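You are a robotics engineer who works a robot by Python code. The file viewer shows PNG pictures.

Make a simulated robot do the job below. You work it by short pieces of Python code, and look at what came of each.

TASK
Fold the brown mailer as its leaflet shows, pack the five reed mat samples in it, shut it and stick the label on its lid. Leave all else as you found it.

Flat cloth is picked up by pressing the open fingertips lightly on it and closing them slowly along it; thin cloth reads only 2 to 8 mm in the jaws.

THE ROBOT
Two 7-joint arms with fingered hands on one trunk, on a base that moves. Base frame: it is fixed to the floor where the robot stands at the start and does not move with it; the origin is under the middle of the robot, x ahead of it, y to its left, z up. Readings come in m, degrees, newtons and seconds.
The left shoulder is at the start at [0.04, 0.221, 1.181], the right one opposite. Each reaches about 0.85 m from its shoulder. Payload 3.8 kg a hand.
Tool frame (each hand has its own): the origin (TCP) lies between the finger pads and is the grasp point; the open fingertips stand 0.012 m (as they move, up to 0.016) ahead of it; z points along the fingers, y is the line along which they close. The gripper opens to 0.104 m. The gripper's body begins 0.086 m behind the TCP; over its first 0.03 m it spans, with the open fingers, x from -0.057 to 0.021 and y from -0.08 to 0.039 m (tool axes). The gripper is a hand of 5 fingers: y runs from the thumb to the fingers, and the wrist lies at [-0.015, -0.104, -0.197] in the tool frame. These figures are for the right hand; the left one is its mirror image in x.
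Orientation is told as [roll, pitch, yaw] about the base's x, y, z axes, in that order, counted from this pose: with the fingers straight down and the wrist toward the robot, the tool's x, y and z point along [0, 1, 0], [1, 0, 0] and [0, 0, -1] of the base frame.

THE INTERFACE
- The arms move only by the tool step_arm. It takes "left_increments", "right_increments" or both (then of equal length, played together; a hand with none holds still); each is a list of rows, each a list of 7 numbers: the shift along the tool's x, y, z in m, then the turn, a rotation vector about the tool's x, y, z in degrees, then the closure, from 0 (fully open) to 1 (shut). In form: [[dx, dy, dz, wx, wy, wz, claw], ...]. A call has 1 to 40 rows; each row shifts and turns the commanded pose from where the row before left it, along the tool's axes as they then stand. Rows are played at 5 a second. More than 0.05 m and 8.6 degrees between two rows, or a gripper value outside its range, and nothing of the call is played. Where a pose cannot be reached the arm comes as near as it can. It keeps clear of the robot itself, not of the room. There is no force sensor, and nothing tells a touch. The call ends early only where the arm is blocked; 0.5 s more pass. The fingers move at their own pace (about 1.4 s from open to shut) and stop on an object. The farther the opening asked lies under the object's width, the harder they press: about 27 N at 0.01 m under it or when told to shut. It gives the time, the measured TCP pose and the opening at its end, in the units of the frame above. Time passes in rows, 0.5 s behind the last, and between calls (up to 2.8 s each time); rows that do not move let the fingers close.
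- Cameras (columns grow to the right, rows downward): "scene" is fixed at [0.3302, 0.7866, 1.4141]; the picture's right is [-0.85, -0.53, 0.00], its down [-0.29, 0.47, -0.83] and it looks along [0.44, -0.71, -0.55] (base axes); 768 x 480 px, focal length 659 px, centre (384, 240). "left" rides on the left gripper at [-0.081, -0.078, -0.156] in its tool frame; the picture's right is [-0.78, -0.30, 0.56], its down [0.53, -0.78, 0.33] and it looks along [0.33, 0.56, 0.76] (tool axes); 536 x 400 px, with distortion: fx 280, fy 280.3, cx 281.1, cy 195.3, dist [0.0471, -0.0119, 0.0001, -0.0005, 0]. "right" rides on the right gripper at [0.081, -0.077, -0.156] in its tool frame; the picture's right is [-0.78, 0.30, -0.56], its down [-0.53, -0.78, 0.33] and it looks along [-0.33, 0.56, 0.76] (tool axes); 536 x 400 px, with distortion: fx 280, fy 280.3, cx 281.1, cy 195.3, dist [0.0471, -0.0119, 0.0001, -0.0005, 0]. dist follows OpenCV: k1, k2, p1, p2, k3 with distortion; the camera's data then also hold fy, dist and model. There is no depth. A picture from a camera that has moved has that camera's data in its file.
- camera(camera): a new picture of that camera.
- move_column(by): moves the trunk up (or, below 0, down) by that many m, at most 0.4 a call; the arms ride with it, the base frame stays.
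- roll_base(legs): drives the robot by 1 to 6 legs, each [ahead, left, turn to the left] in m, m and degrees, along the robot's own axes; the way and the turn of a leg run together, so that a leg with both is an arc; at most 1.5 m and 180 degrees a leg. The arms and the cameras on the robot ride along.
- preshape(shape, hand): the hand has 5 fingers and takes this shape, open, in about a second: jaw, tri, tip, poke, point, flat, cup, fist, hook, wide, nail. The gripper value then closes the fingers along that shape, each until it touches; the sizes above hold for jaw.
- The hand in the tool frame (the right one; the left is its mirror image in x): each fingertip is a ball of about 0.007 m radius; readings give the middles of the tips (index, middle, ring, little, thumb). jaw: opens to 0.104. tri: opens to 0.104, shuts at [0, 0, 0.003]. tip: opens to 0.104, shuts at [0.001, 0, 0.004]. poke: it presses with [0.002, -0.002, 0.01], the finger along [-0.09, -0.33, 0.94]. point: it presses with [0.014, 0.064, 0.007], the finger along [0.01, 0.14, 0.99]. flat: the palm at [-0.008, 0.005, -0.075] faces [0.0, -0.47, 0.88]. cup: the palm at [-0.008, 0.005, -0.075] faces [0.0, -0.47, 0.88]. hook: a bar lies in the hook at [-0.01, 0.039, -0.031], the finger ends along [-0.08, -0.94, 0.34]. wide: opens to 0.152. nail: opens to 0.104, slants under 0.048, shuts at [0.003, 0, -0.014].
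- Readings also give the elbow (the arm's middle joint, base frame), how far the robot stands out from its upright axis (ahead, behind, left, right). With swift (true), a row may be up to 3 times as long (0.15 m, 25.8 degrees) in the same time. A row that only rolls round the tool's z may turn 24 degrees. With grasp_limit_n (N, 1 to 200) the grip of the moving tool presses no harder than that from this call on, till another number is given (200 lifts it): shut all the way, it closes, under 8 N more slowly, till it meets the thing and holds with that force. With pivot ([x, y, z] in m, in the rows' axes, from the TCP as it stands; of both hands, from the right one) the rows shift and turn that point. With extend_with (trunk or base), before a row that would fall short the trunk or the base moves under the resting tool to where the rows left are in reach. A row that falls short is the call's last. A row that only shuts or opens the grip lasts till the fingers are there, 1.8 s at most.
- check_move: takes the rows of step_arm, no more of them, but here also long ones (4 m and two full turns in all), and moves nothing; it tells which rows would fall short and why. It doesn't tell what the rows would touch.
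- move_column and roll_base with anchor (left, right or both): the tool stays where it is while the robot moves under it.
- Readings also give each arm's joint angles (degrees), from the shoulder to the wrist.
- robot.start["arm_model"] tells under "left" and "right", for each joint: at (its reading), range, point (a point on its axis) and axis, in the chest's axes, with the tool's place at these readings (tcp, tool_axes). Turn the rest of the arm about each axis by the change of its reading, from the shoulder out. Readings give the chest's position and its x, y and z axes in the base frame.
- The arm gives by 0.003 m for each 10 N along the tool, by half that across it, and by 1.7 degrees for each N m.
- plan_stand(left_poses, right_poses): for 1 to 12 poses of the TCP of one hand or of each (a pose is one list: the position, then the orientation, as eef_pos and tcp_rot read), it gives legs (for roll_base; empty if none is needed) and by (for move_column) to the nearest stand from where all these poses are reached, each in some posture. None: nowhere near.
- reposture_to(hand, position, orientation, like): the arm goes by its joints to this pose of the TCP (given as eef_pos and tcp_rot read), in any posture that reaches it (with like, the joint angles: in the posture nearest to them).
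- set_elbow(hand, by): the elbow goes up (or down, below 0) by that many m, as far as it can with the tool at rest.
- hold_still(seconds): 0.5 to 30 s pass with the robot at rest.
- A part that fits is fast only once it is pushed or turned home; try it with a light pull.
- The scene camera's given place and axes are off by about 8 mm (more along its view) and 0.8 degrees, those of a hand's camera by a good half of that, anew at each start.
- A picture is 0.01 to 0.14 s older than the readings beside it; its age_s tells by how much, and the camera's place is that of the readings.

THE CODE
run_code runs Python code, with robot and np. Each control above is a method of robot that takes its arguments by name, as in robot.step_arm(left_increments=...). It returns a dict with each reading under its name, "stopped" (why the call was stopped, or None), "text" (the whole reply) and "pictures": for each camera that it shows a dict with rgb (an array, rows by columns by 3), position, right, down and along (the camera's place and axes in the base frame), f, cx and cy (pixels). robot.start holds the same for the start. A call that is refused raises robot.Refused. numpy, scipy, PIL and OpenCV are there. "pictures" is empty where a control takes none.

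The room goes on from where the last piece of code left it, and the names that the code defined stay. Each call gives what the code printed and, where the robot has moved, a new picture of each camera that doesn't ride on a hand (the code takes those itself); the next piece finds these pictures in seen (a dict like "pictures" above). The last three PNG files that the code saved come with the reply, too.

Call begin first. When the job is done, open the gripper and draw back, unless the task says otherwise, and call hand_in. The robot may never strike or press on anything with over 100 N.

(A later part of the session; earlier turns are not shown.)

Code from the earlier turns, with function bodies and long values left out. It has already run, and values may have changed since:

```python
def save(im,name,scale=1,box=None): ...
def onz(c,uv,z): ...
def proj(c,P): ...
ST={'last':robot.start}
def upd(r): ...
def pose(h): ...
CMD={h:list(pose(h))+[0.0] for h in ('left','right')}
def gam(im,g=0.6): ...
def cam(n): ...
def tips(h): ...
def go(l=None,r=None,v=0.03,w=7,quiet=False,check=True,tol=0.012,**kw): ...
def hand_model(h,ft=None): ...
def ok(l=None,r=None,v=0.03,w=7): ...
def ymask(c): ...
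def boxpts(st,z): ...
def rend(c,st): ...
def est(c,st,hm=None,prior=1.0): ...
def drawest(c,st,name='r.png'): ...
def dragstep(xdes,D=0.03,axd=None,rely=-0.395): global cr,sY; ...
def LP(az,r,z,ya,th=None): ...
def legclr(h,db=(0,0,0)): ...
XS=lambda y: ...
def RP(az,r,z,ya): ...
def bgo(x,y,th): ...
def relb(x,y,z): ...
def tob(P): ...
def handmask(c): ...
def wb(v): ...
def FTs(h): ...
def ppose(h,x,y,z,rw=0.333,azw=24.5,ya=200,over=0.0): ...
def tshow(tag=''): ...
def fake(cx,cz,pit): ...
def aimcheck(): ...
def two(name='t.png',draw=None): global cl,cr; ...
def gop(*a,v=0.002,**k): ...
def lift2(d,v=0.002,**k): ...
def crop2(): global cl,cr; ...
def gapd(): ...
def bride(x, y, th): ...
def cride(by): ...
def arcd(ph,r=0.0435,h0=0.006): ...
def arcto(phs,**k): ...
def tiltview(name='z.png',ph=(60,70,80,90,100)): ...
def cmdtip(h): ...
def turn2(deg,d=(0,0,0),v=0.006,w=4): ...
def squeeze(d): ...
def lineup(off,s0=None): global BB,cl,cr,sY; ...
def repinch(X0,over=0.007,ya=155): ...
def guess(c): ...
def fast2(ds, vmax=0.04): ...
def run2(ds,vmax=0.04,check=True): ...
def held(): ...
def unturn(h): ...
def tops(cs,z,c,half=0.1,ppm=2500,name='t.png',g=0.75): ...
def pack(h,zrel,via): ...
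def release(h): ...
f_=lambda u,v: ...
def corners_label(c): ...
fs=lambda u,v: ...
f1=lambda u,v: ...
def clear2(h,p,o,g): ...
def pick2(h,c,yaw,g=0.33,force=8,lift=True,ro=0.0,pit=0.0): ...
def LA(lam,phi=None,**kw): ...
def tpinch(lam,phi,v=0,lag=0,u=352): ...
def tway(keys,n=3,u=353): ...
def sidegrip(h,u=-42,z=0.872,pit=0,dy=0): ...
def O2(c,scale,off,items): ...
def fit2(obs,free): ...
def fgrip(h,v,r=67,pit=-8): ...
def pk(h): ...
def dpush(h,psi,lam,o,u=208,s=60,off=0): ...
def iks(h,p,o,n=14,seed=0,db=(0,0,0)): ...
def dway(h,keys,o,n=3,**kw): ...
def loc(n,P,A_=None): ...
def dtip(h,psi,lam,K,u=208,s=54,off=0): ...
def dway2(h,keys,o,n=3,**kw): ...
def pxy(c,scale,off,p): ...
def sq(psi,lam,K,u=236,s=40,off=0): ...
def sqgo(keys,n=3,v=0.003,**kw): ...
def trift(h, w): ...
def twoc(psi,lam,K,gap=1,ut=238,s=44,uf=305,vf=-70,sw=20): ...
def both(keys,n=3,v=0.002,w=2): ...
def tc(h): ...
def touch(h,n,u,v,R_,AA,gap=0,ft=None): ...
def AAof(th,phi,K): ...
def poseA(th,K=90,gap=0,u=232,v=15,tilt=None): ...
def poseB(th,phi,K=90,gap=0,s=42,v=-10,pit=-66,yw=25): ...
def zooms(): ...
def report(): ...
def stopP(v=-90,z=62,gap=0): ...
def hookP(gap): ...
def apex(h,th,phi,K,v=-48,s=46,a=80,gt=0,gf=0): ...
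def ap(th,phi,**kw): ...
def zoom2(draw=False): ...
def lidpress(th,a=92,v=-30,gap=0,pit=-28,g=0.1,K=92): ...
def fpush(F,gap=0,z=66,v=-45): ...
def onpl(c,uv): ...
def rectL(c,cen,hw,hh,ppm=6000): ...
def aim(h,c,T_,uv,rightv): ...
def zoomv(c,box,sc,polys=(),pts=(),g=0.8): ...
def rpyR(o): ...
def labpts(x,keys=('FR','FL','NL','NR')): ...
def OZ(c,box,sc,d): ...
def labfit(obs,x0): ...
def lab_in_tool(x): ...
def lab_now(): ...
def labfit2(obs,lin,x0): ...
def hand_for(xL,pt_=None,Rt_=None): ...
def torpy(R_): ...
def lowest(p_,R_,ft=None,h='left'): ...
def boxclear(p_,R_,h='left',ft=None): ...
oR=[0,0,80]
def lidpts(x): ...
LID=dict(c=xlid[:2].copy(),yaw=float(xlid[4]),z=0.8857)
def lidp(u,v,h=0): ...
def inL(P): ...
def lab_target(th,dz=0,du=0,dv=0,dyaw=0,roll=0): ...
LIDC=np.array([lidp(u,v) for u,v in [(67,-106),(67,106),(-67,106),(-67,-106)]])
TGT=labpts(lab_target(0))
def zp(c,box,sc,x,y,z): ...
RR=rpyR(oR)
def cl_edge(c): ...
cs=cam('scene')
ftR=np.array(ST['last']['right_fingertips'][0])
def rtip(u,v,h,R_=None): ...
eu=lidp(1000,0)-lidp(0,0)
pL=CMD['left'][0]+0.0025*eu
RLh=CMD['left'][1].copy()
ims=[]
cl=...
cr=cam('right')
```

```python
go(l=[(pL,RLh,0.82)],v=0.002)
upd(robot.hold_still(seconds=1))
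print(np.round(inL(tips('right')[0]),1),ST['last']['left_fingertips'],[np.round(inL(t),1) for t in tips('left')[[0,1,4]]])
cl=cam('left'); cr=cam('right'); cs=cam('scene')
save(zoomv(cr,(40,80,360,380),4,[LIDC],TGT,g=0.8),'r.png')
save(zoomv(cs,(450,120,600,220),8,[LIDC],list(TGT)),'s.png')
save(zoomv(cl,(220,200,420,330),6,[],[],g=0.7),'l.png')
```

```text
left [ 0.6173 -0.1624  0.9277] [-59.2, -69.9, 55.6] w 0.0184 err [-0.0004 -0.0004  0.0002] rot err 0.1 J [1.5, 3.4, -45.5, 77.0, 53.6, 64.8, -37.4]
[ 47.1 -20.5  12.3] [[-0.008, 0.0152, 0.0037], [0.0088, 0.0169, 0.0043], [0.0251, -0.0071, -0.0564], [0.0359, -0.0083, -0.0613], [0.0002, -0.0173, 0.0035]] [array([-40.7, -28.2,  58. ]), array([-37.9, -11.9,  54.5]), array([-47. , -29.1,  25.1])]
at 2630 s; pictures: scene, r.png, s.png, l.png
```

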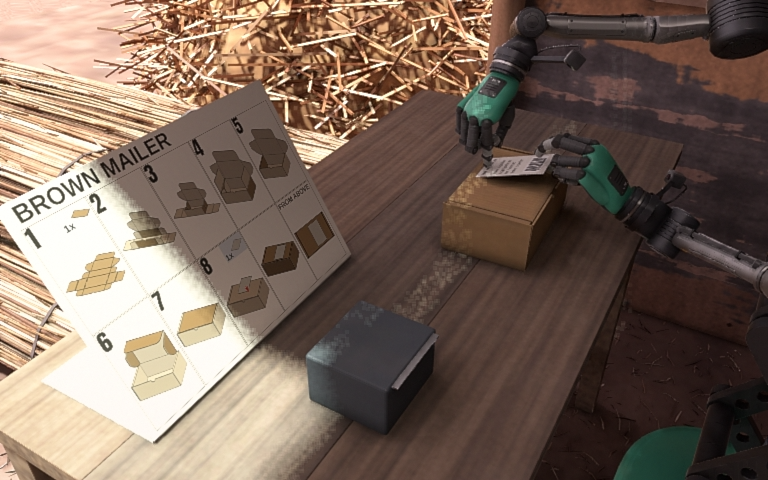

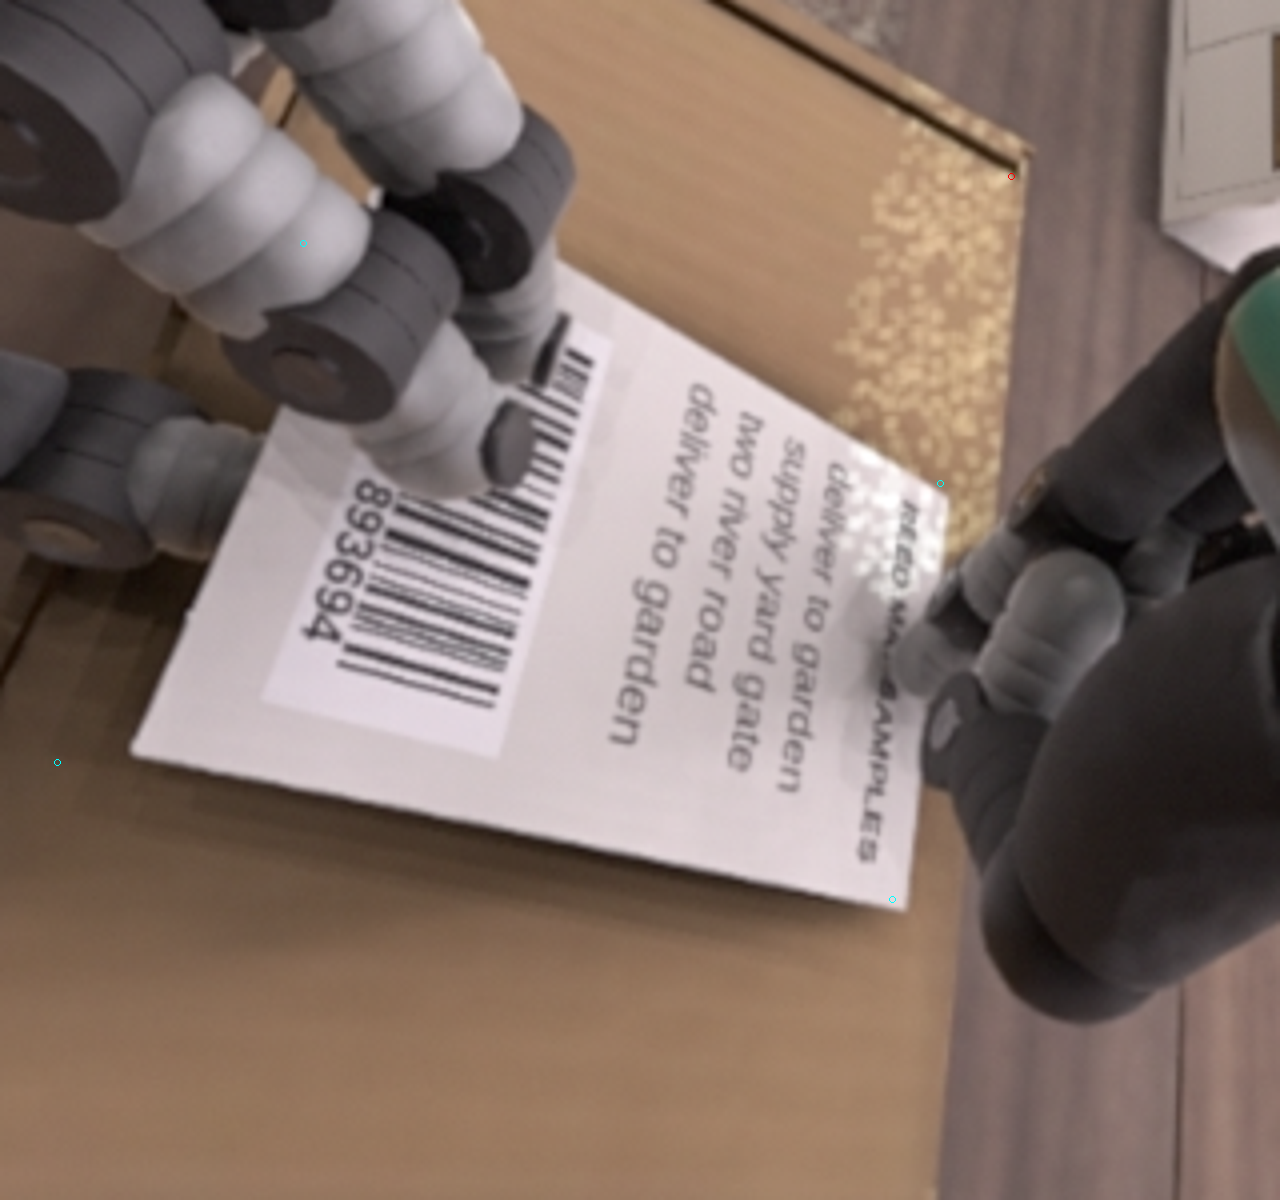

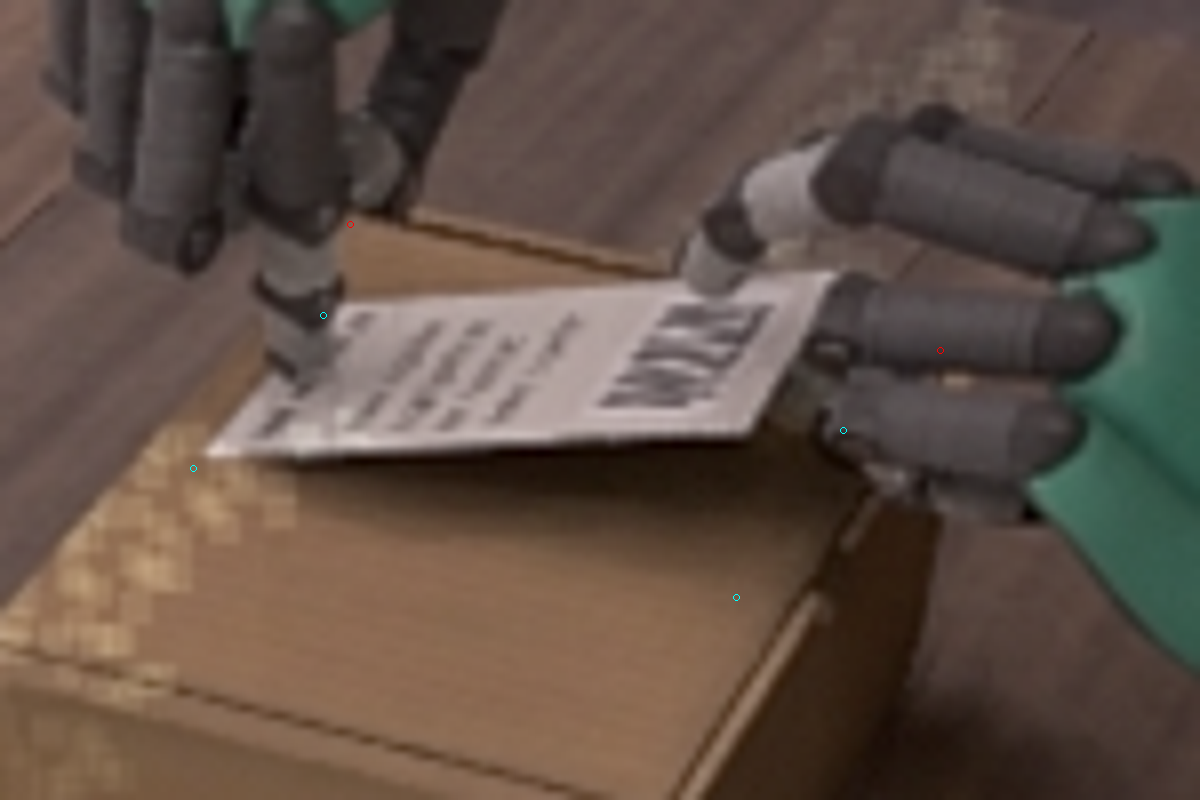

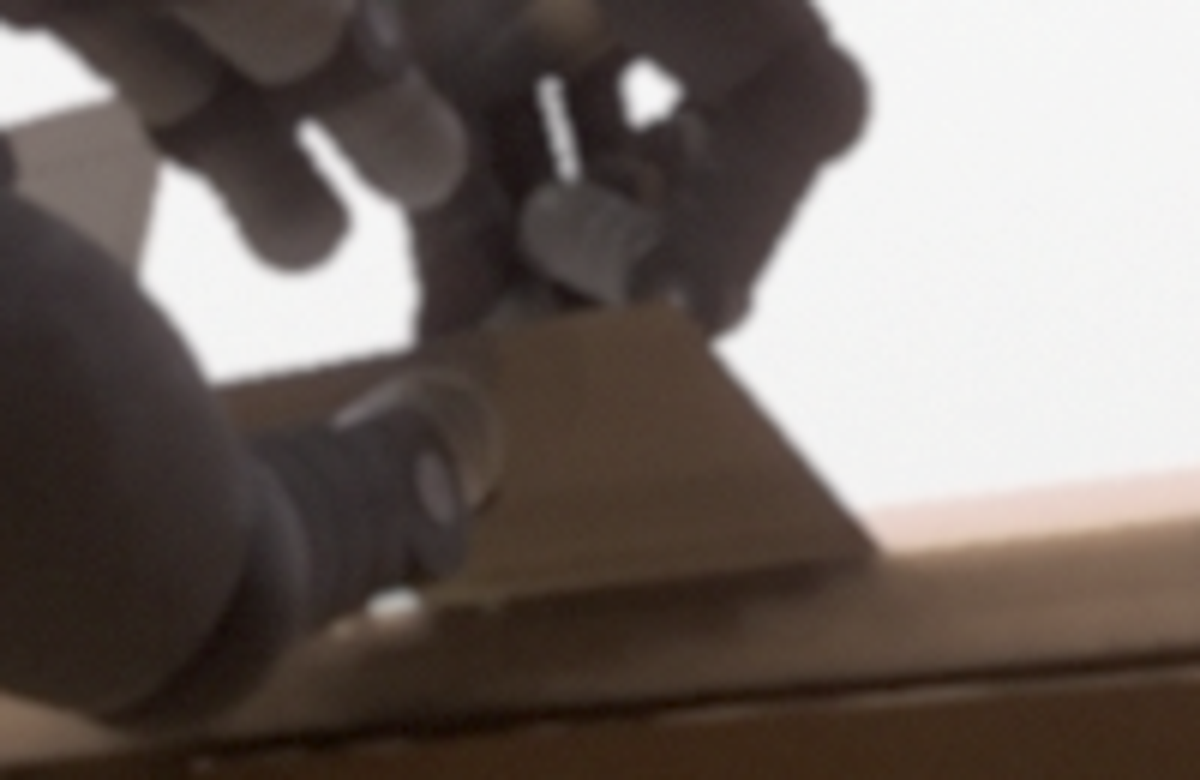

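```python
go(l=[(pL-0.012*eu,RLh,0.82),(pL-0.045*eu,RLh,0.82)],r=[(rtip(48.0,-21,8),oR,0.0),(rtip(48.0,-21,7),oR,0.0)],v=0.005)
print(np.round(inL(tips('right')[0]),1),ST['last']['right_fingertips'][0],[np.round(inL(t),1) for t in tips('left')[[0,1,4]]])
cl=cam('left'); cr=cam('right'); cs=cam('scene')
save(zoomv(cr,(10,60,360,400),3,[LIDC],TGT,g=0.8),'r.png')
save(zoomv(cs,(430,120,600,240),7,[LIDC],list(TGT)),'s.png')
save(zoomv(cl,(180,200,480,360),4,[],[],g=0.7),'l.png')
```

```text
left [ 0.5725 -0.1666  0.9264] [-59.1, -69.9, 55.5] w 0.0193 err [-0.0004 -0.0011 -0.0011] rot err 0.1 J [-4.3, 5.7, -47.9, 82.8, 52.6, 67.4, -39.8]
right [ 0.7133 -0.1533  0.8971] [0.0, -0.1, 80.0] w 0.0 err [-0.0008 -0.0006  0.0011] rot err 0.1 J [56.7, 9.4, -51.2, 52.8, 73.7, -66.9, -55.5]
[ 47.7 -20.8   8.6] [0.0023, 0.0012, 0.0028] [array([-85.8, -28.9,  56.7]), array([-83.4, -12.8,  53.3]), array([-92.1, -29.8,  23.8])]
at 2632 s; pictures: scene, r.png, s.png, l.png
```

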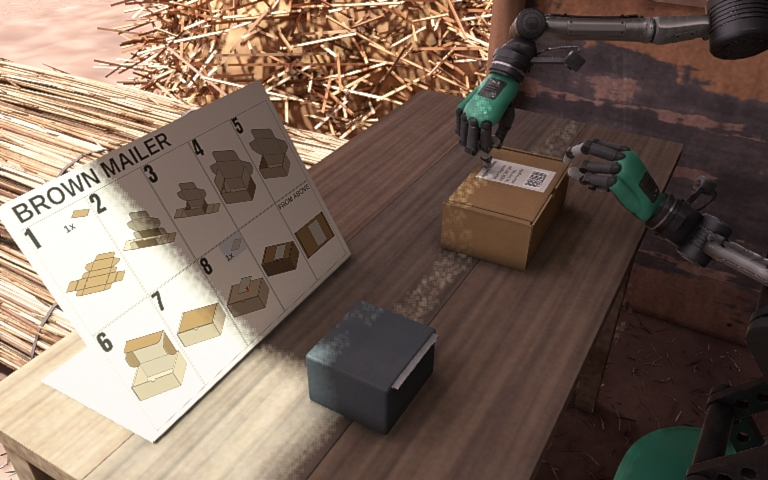

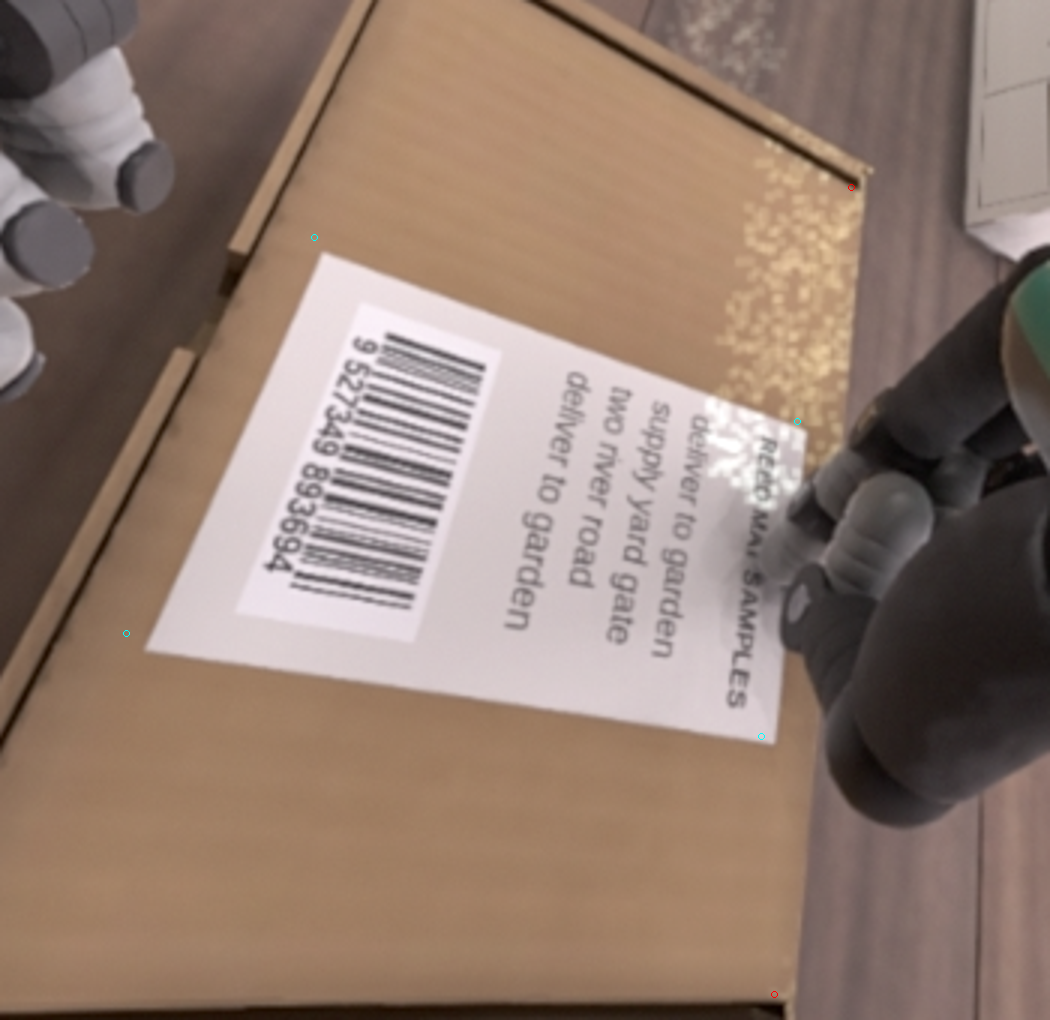

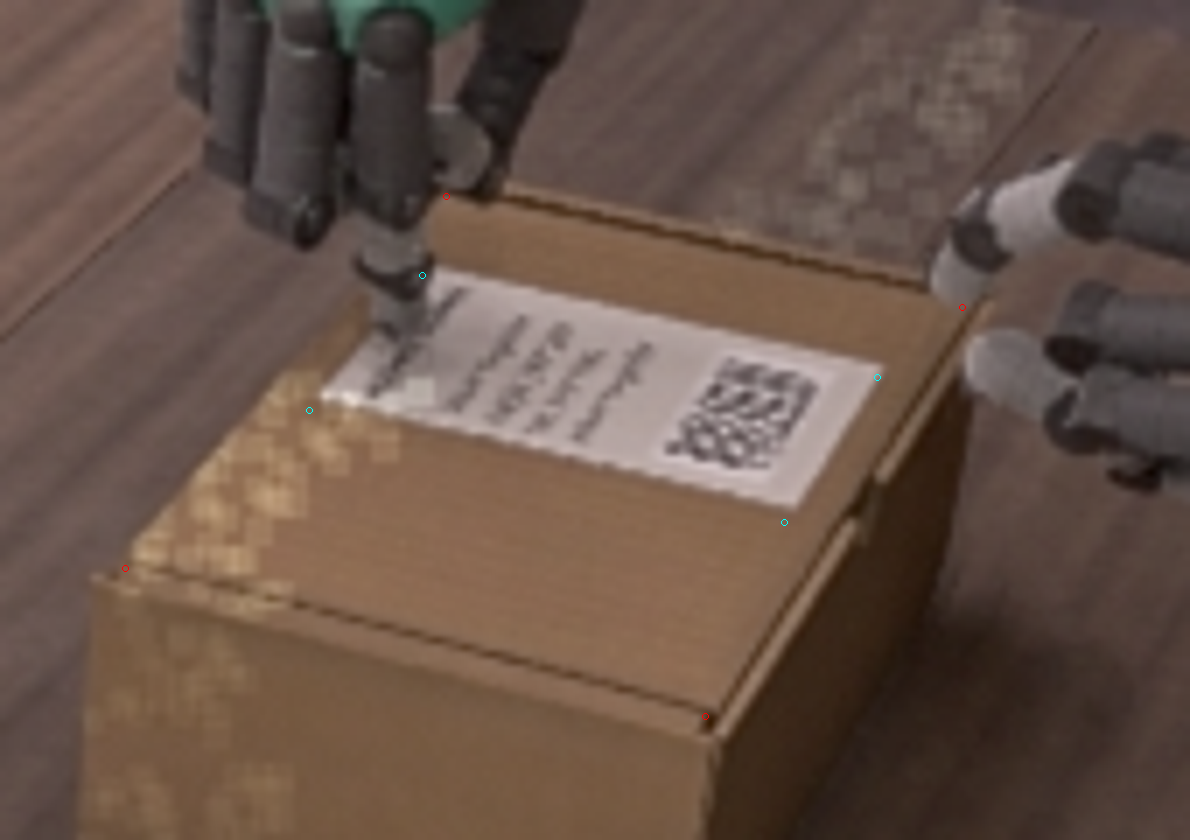

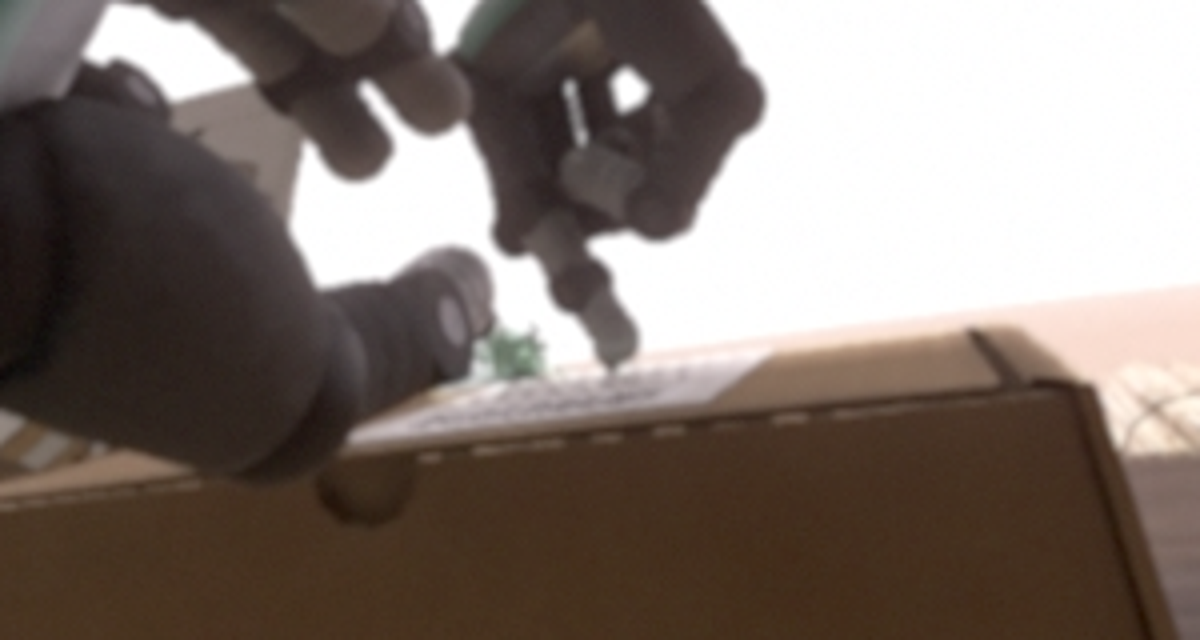

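```python
go(r=[(rtip(48.0,-21,25),oR,0.0),(rtip(60,-45,80),oR,0.0)],v=0.01)
cr=cam('right')
def lidtop(c,sc=5,hu=90,hv=130,g=0.8):
    import cv2
    us=np.arange(hu,-hu,-1/sc); vs=np.arange(hv,-hv,-1/sc)
    gu=np.linspace(0,len(us)-1,19); gv=np.linspace(0,len(vs)-1,27)
    m=np.array([[np.array(proj(c,lidp(hu-a/sc,hv-b/sc,0.3)))[:2] for b in gv] for a in gu])
    from scipy.interpolate import RectBivariateSpline as S_
    mx=S_(gu,gv,m[...,0])(np.arange(len(us)),np.arange(len(vs))).astype(np.float32)
    my=S_(gu,gv,m[...,1])(np.arange(len(us)),np.arange(len(vs))).astype(np.float32)
    return cv2.remap(gam(c['rgb'],g),mx,my,cv2.INTER_CUBIC)
save(lidtop(cr),'r.png')
```

```text
right [ 0.7274 -0.1767  0.9703] [0.0, 0.0, 80.0] w 0.0 err [-0.0005 -0.0011  0.0013] rot err 0.0 J [61.7, 12.6, -48.3, 57.0, 75.2, -74.6, -52.3]
at 2634 s; pictures: scene, r.png
```

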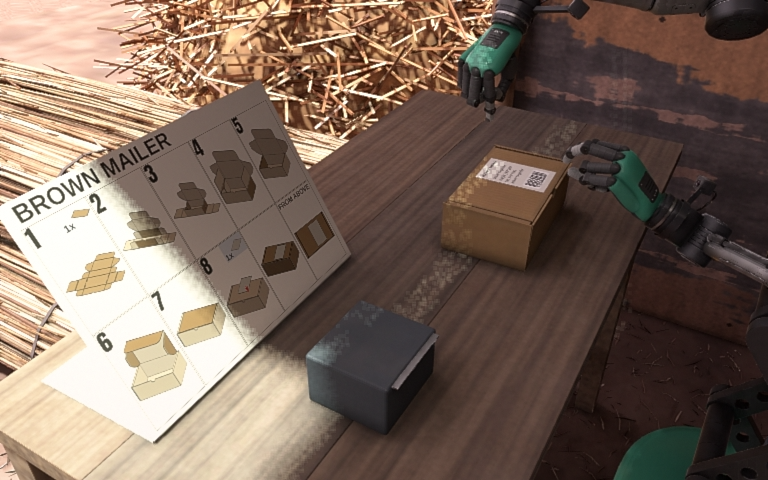

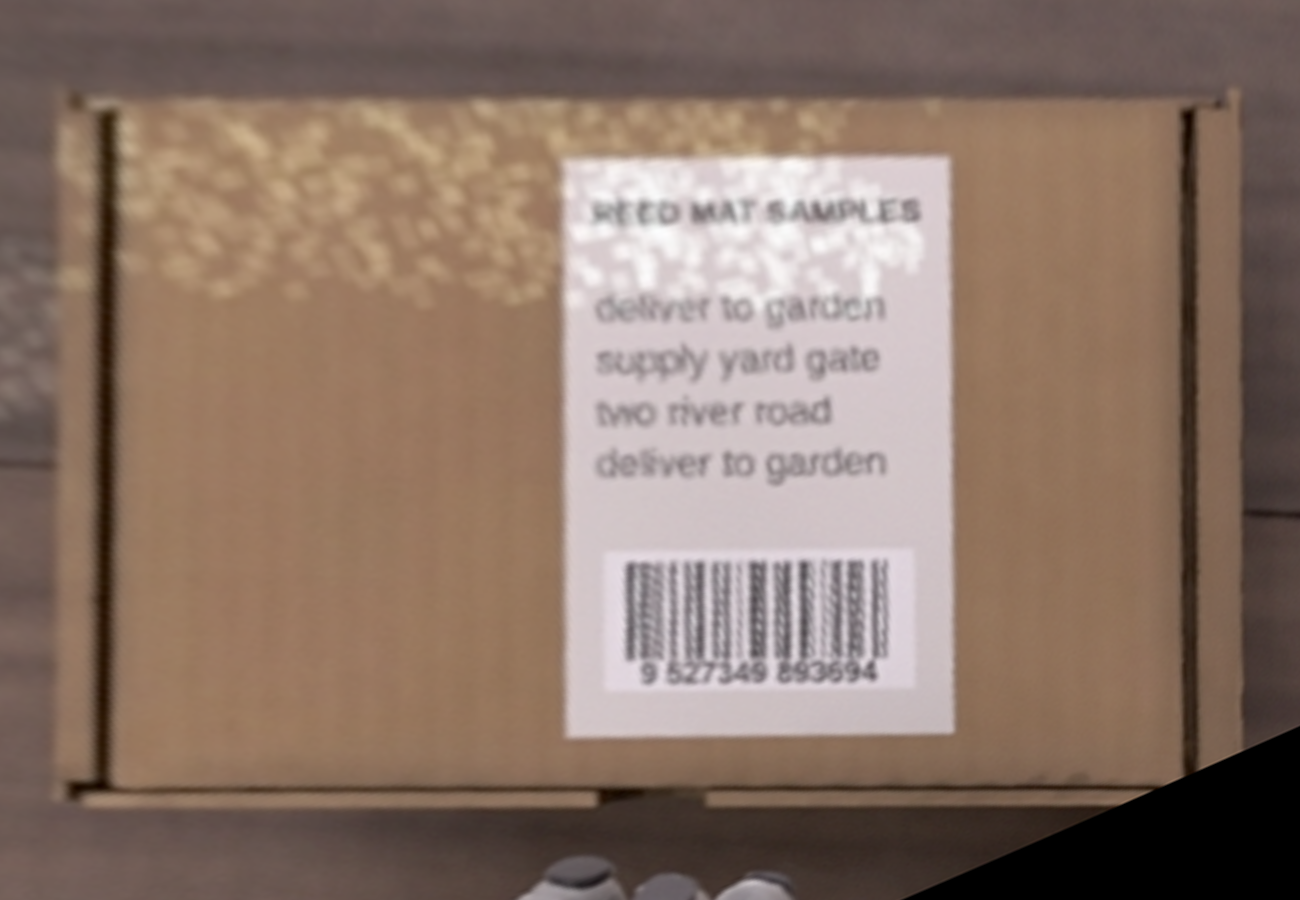

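```python
def press(u,v,hs,pic=True):
    go(r=[(rtip(u,v,22),oR,0.0),(rtip(u,v,12),oR,0.0)],v=0.01,quiet=True)
    out=[]
    for h_ in hs:
        go(r=[(rtip(u,v,h_),oR,0.0)],v=0.002,quiet=True)
        print((u,v),h_,'tip',np.round(inL(tips('right')[0]),1),'tcp err',np.round((pose('right')[0]-CMD['right'][0])*1000,1),ST['last']['right_fingertips'][0])
    upd(robot.hold_still(seconds=1.0))
    c=cam('left') if pic else None
    go(r=[(rtip(u,v,22),oR,0.0)],v=0.006,quiet=True)
    return c
c0=cam('left')
c1=press(38,-22,[8,6,4.5])
c2=press(1,-22,[8,6,4.5])
c3=cam('left')
save(np.vstack([zoomv(c,(240,270,480,335),5,g=0.7) for c in (c0,c1,c2,c3)]),'l.png')
```

```text
(38, -22) 8 tip [ 38.  -22.7   9.5] tcp err [-0.7 -0.4  0.8] [0.0018, 0.0001, 0.0026]
(38, -22) 6 tip [ 37.9 -23.7   8.8] tcp err [-0.5  0.   2.5] [0.0018, -0.0013, 0.003]
(38, -22) 4.5 tip [ 37.  -22.4   8.9] tcp err [-0.4 -0.1  4.1] [0.0031, -0.0002, 0.003]
(1, -22) 8 tip [  0.3 -21.2   8.9] tcp err [-1.1  0.7  0.8] [0.0023, 0.0004, 0.0032]
(1, -22) 6 tip [ -0.3 -20.4   8.8] tcp err [-0.9  1.1  2.3] [0.0032, 0.0005, 0.0028]
(1, -22) 4.5 tip [  0.6 -21.9   6.5] tcp err [-1.3  0.6  2.2] [0.0016, -0.0001, 0.0035]
at 2645 s; pictures: scene, l.png
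```

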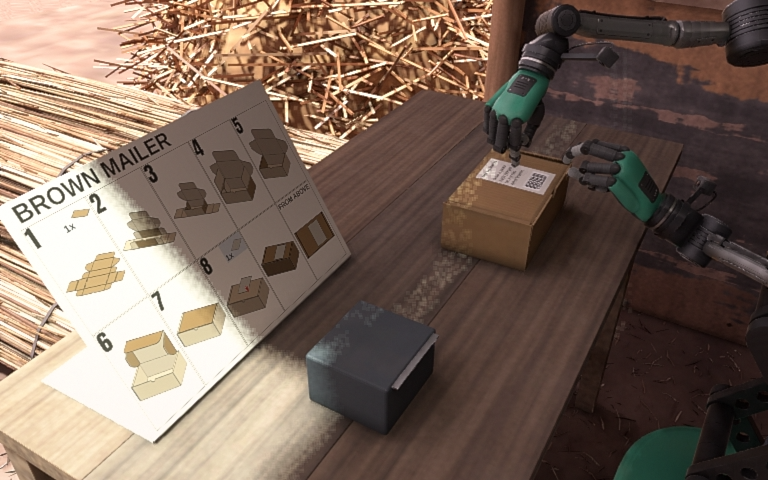

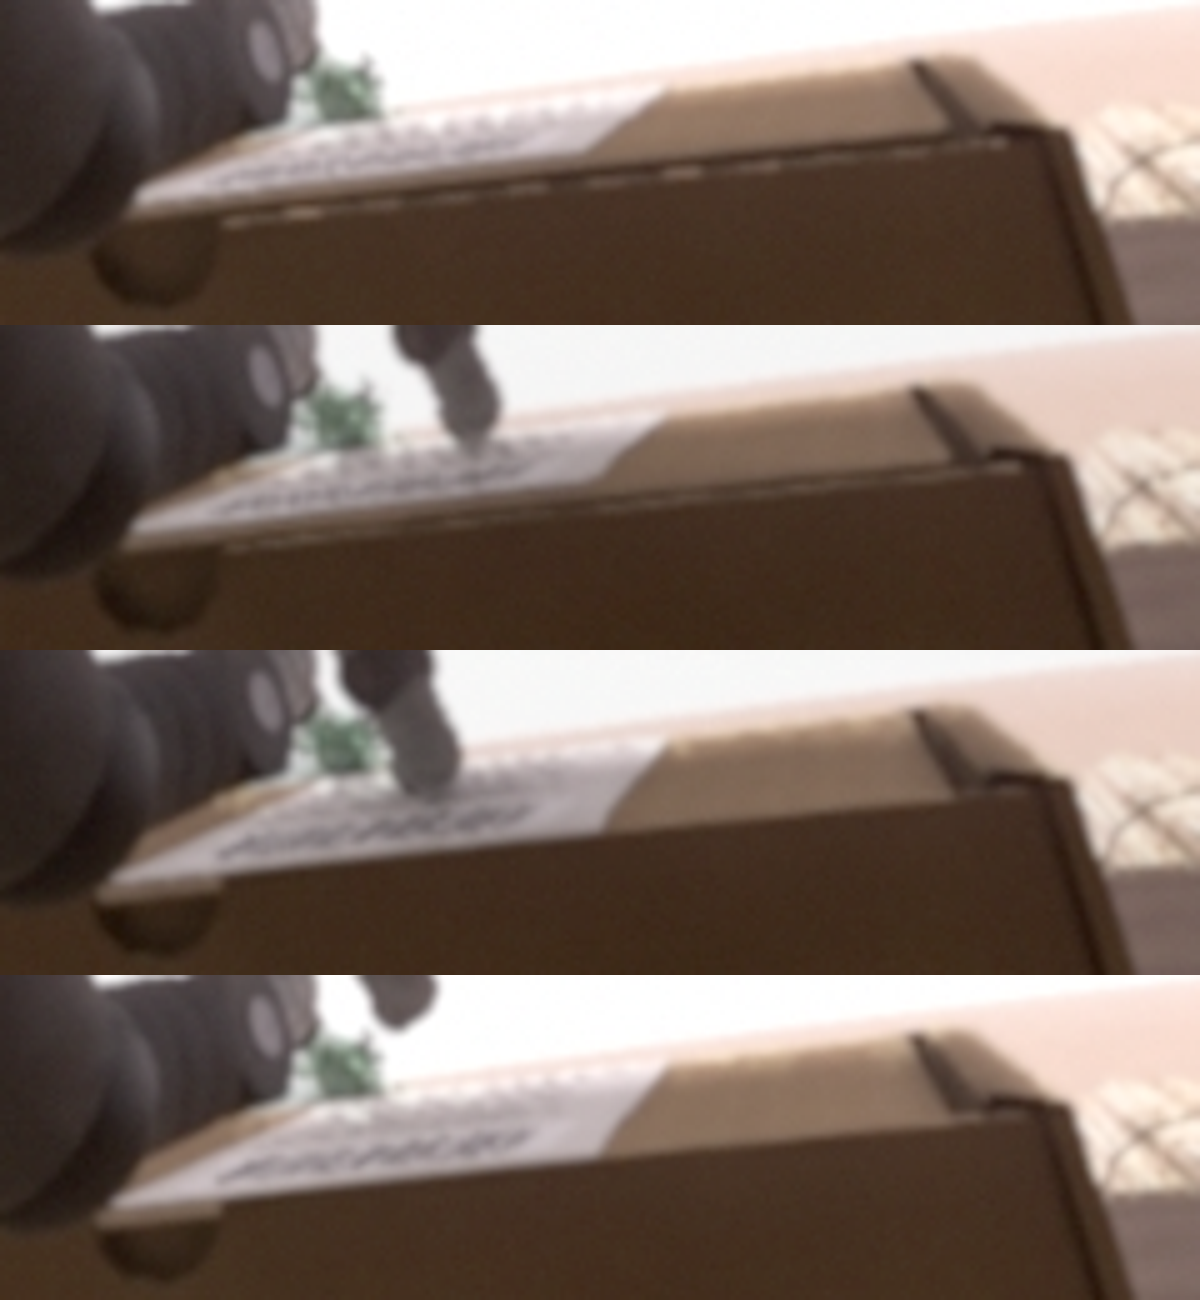

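```python
go(r=[(rtip(60,-45,80),oR,0.0)],v=0.015,quiet=True)
crA=cam('right')
go(r=[(rtip(42,-22,22),oR,0.0),(rtip(42,-22,11),oR,0.0)],v=0.012,quiet=True)
go(r=[(rtip(42,-22,5.8),oR,0.0)],v=0.002,quiet=True)
print(np.round(inL(tips('right')[0]),1),np.round((pose('right')[0]-CMD['right'][0])*1000,1),ST['last']['right_fingertips'][0])
cA=cam('right')
go(r=[(rtip(42,-16,5.8),oR,0.0)],v=0.001,quiet=True)
print(np.round(inL(tips('right')[0]),1),np.round((pose('right')[0]-CMD['right'][0])*1000,1),ST['last']['right_fingertips'][0])
cB=cam('right')
go(r=[(rtip(42,-16,22),oR,0.0),(rtip(60,-45,80),oR,0.0)],v=0.01,quiet=True)
crB=cam('right')
save(np.vstack([lidtop(crA,4),lidtop(crB,4)]),'r.png')
save(np.hstack([zoomv(c,(200,170,320,320),5) for c in (cA,cB)]),'r2.png')
```

```text
[ 41.5 -24.4   6.7] [-0.5 -0.6  0.7] [0.0021, -0.0015, 0.0031]
[ 43.4 -14.6   8.4] [-0.1  0.4  2.3] [0.0014, 0.0016, 0.003]
at 2654 s; pictures: scene, r.png, r2.png
```

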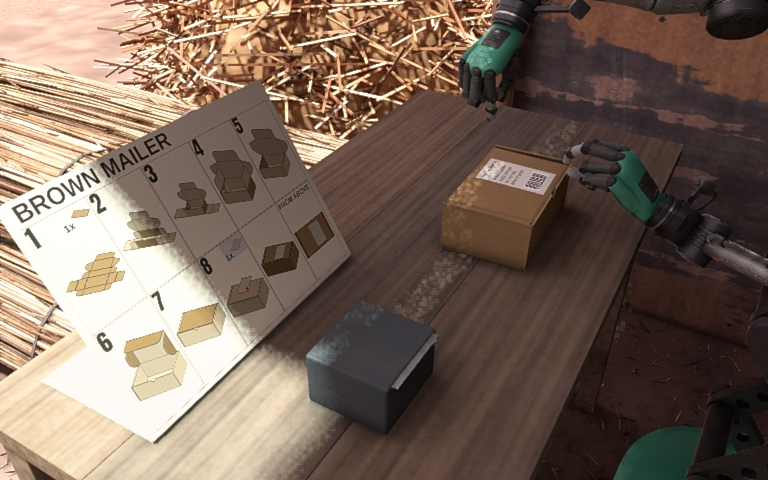

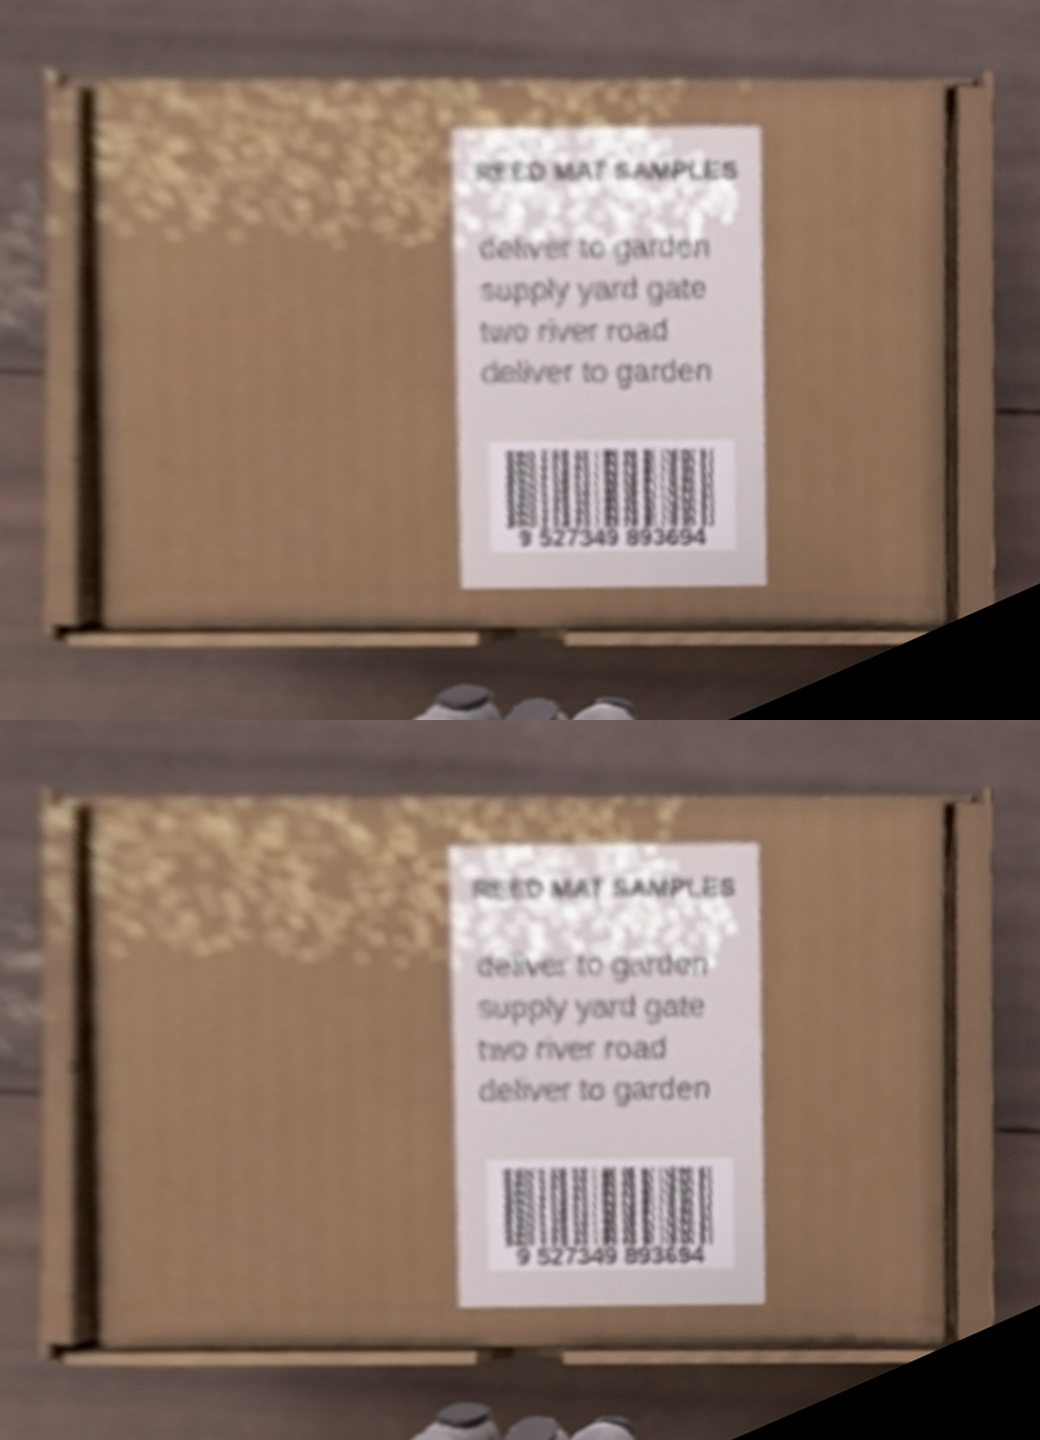

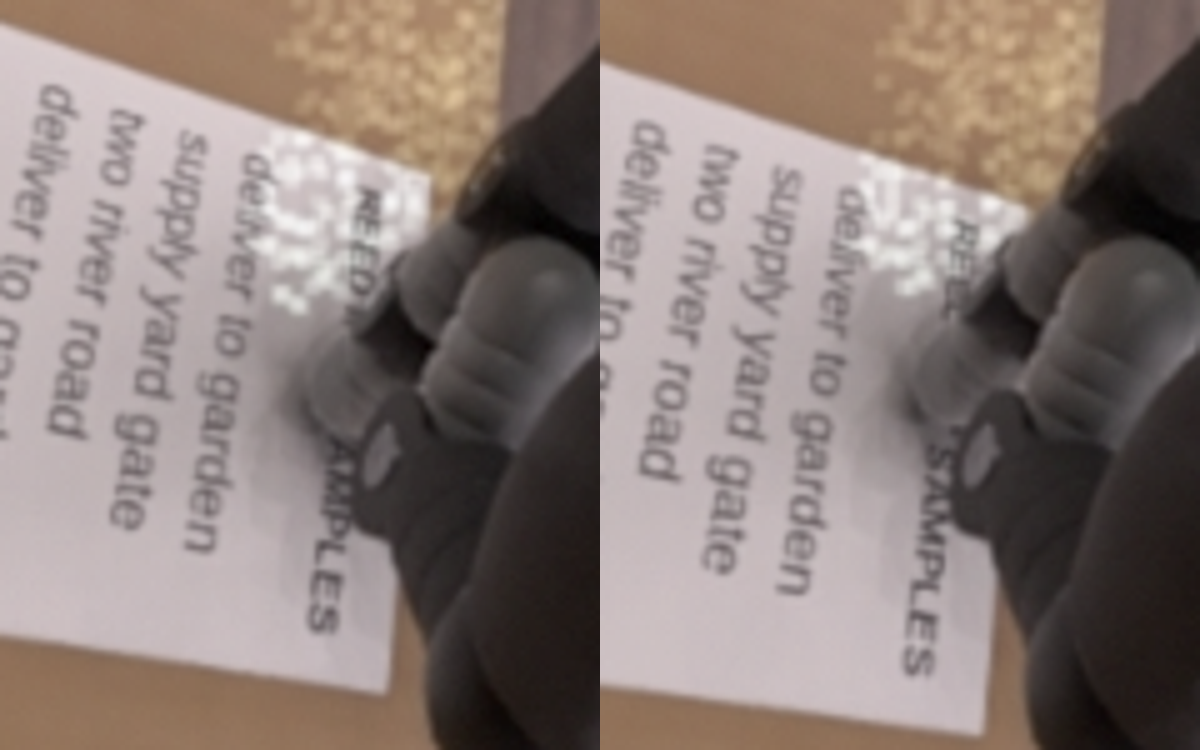

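```python
oP=[0,-26,80]; RP=rpyR(oP)
ftp=np.array(ST['last']['right_fingertips']); print(ftp)
pp=rtip(40,-15,7,RP)
P_,r_,n_=hand_model('right',ftp); Wp=pp+P_@RP.T
hh=(Wp[:,2]-r_-LID['z'])*1000
for i in np.argsort(hh)[:25:2]: print(n_[i],round(hh[i],1),np.round(inL(Wp[i])))
print(ok(r=[(rtip(40,-15,40,RP),oP,0.0),(rtip(40,-15,7,RP),oP,0.0)]))
go(r=[(rtip(40,-15,40,RP),oP,0.0),(rtip(40,-15,16,RP),oP,0.0)],v=0.01,quiet=True)
cl=cam('left'); cs=cam('scene')
save(zoomv(cl,(230,170,480,335),5,g=0.7),'l.png')
save(zoomv(cs,(430,80,600,240),6),'s.png')
```

```text
[[ 0.0026 -0.0012  0.0033]
 [-0.0097 -0.0038 -0.0467]
 [-0.0251 -0.007  -0.0552]
 [-0.0364 -0.0092 -0.0608]
 [ 0.0056 -0.0026 -0.0414]]
index3 -0.7 [ 40. -16.   6.]
index3 17.3 [40. -7. 25.]
thumb3 17.9 [ 23. -48.  27.]
thumb2 20.6 [ 21. -54.  30.]
index2 24.3 [39. -7. 33.]
thumb2 26.0 [ 17. -66.  36.]
thumb2 28.7 [ 15. -72.  39.]
middle3 31.0 [ 50. -26.  39.]
thumb2 31.4 [ 13. -79.  42.]
thumb1 35.0 [ 14. -79.  50.]
ring3 35.2 [ 62. -37.  43.]
middle2 35.2 [ 51. -20.  43.]
thumb3 38.4 [ 32. -36.  46.]
True
at 2656 s; pictures: scene, l.png, s.png
```

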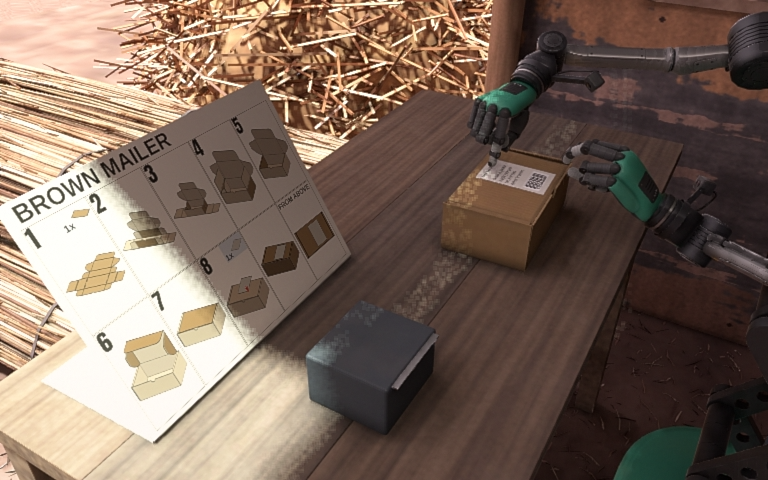

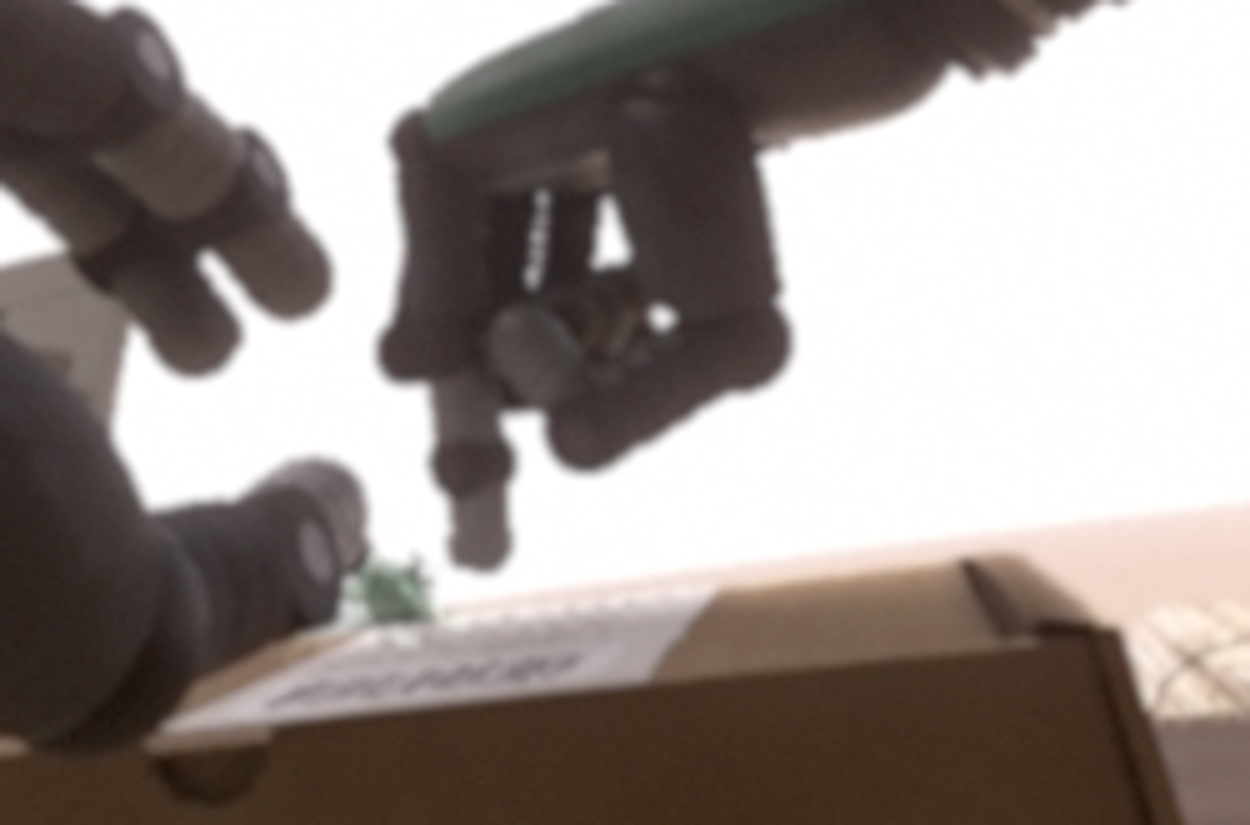

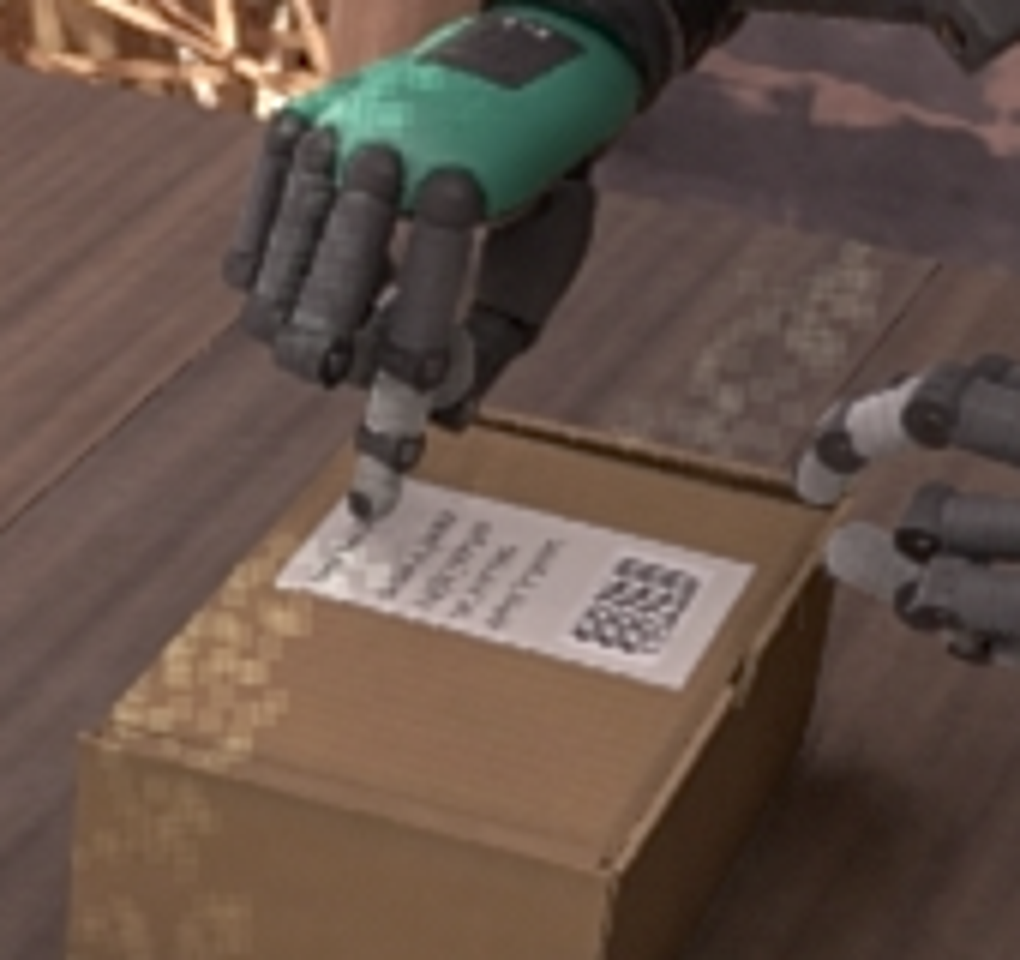

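```python
c0=cam('left')
go(r=[(rtip(46,-15,11,RP),oP,0.0)],v=0.004,quiet=True)
for h_ in (7,5.5,4,3):
    go(r=[(rtip(46,-15,h_,RP),oP,0.0)],v=0.002,quiet=True)
    e=(pose('right')[0]-CMD['right'][0])*1000
    print(h_,np.round(inL(tips('right')[0]),1),np.round(e,1),ST['last']['right_fingertips'][0])
    if e[2]>2.4: break
c1=cam('left')
go(r=[(rtip(46,-22,h_,RP),oP,0.0)],v=0.001,quiet=True)
print(np.round(inL(tips('right')[0]),1),np.round((pose('right')[0]-CMD['right'][0])*1000,1),ST['last']['right_fingertips'][0])
c2=cam('left')
go(r=[(rtip(46,-22,25,RP),oP,0.0)],v=0.006,quiet=True)
c3=cam('left')
save(np.vstack([zoomv(c,(240,270,480,335),5,g=0.7) for c in (c0,c1,c2,c3)]),'l.png')
go(r=[(rtip(60,-45,80),oR,0.0)],v=0.012,quiet=True)
crC=cam('right')
save(np.vstack([lidtop(crB,4),lidtop(crC,4)]),'r.png')
```

```text
7 [ 43.9 -14.9   6.6] [-1.9  1.2  0.3] [0.0026, -0.0012, 0.0033]
5.5 [ 43.8 -17.    6.9] [-1.8 -0.9  2.1] [0.0026, -0.0012, 0.0033]
4 [ 44.8 -15.    7. ] [-2.3 -0.2  2.5] [0.0016, 0.0008, 0.0029]
[ 45.  -21.9   6.2] [-2.  -0.1  1.7] [0.0016, 0.0008, 0.0029]
at 2663 s; pictures: scene, l.png, r.png
```

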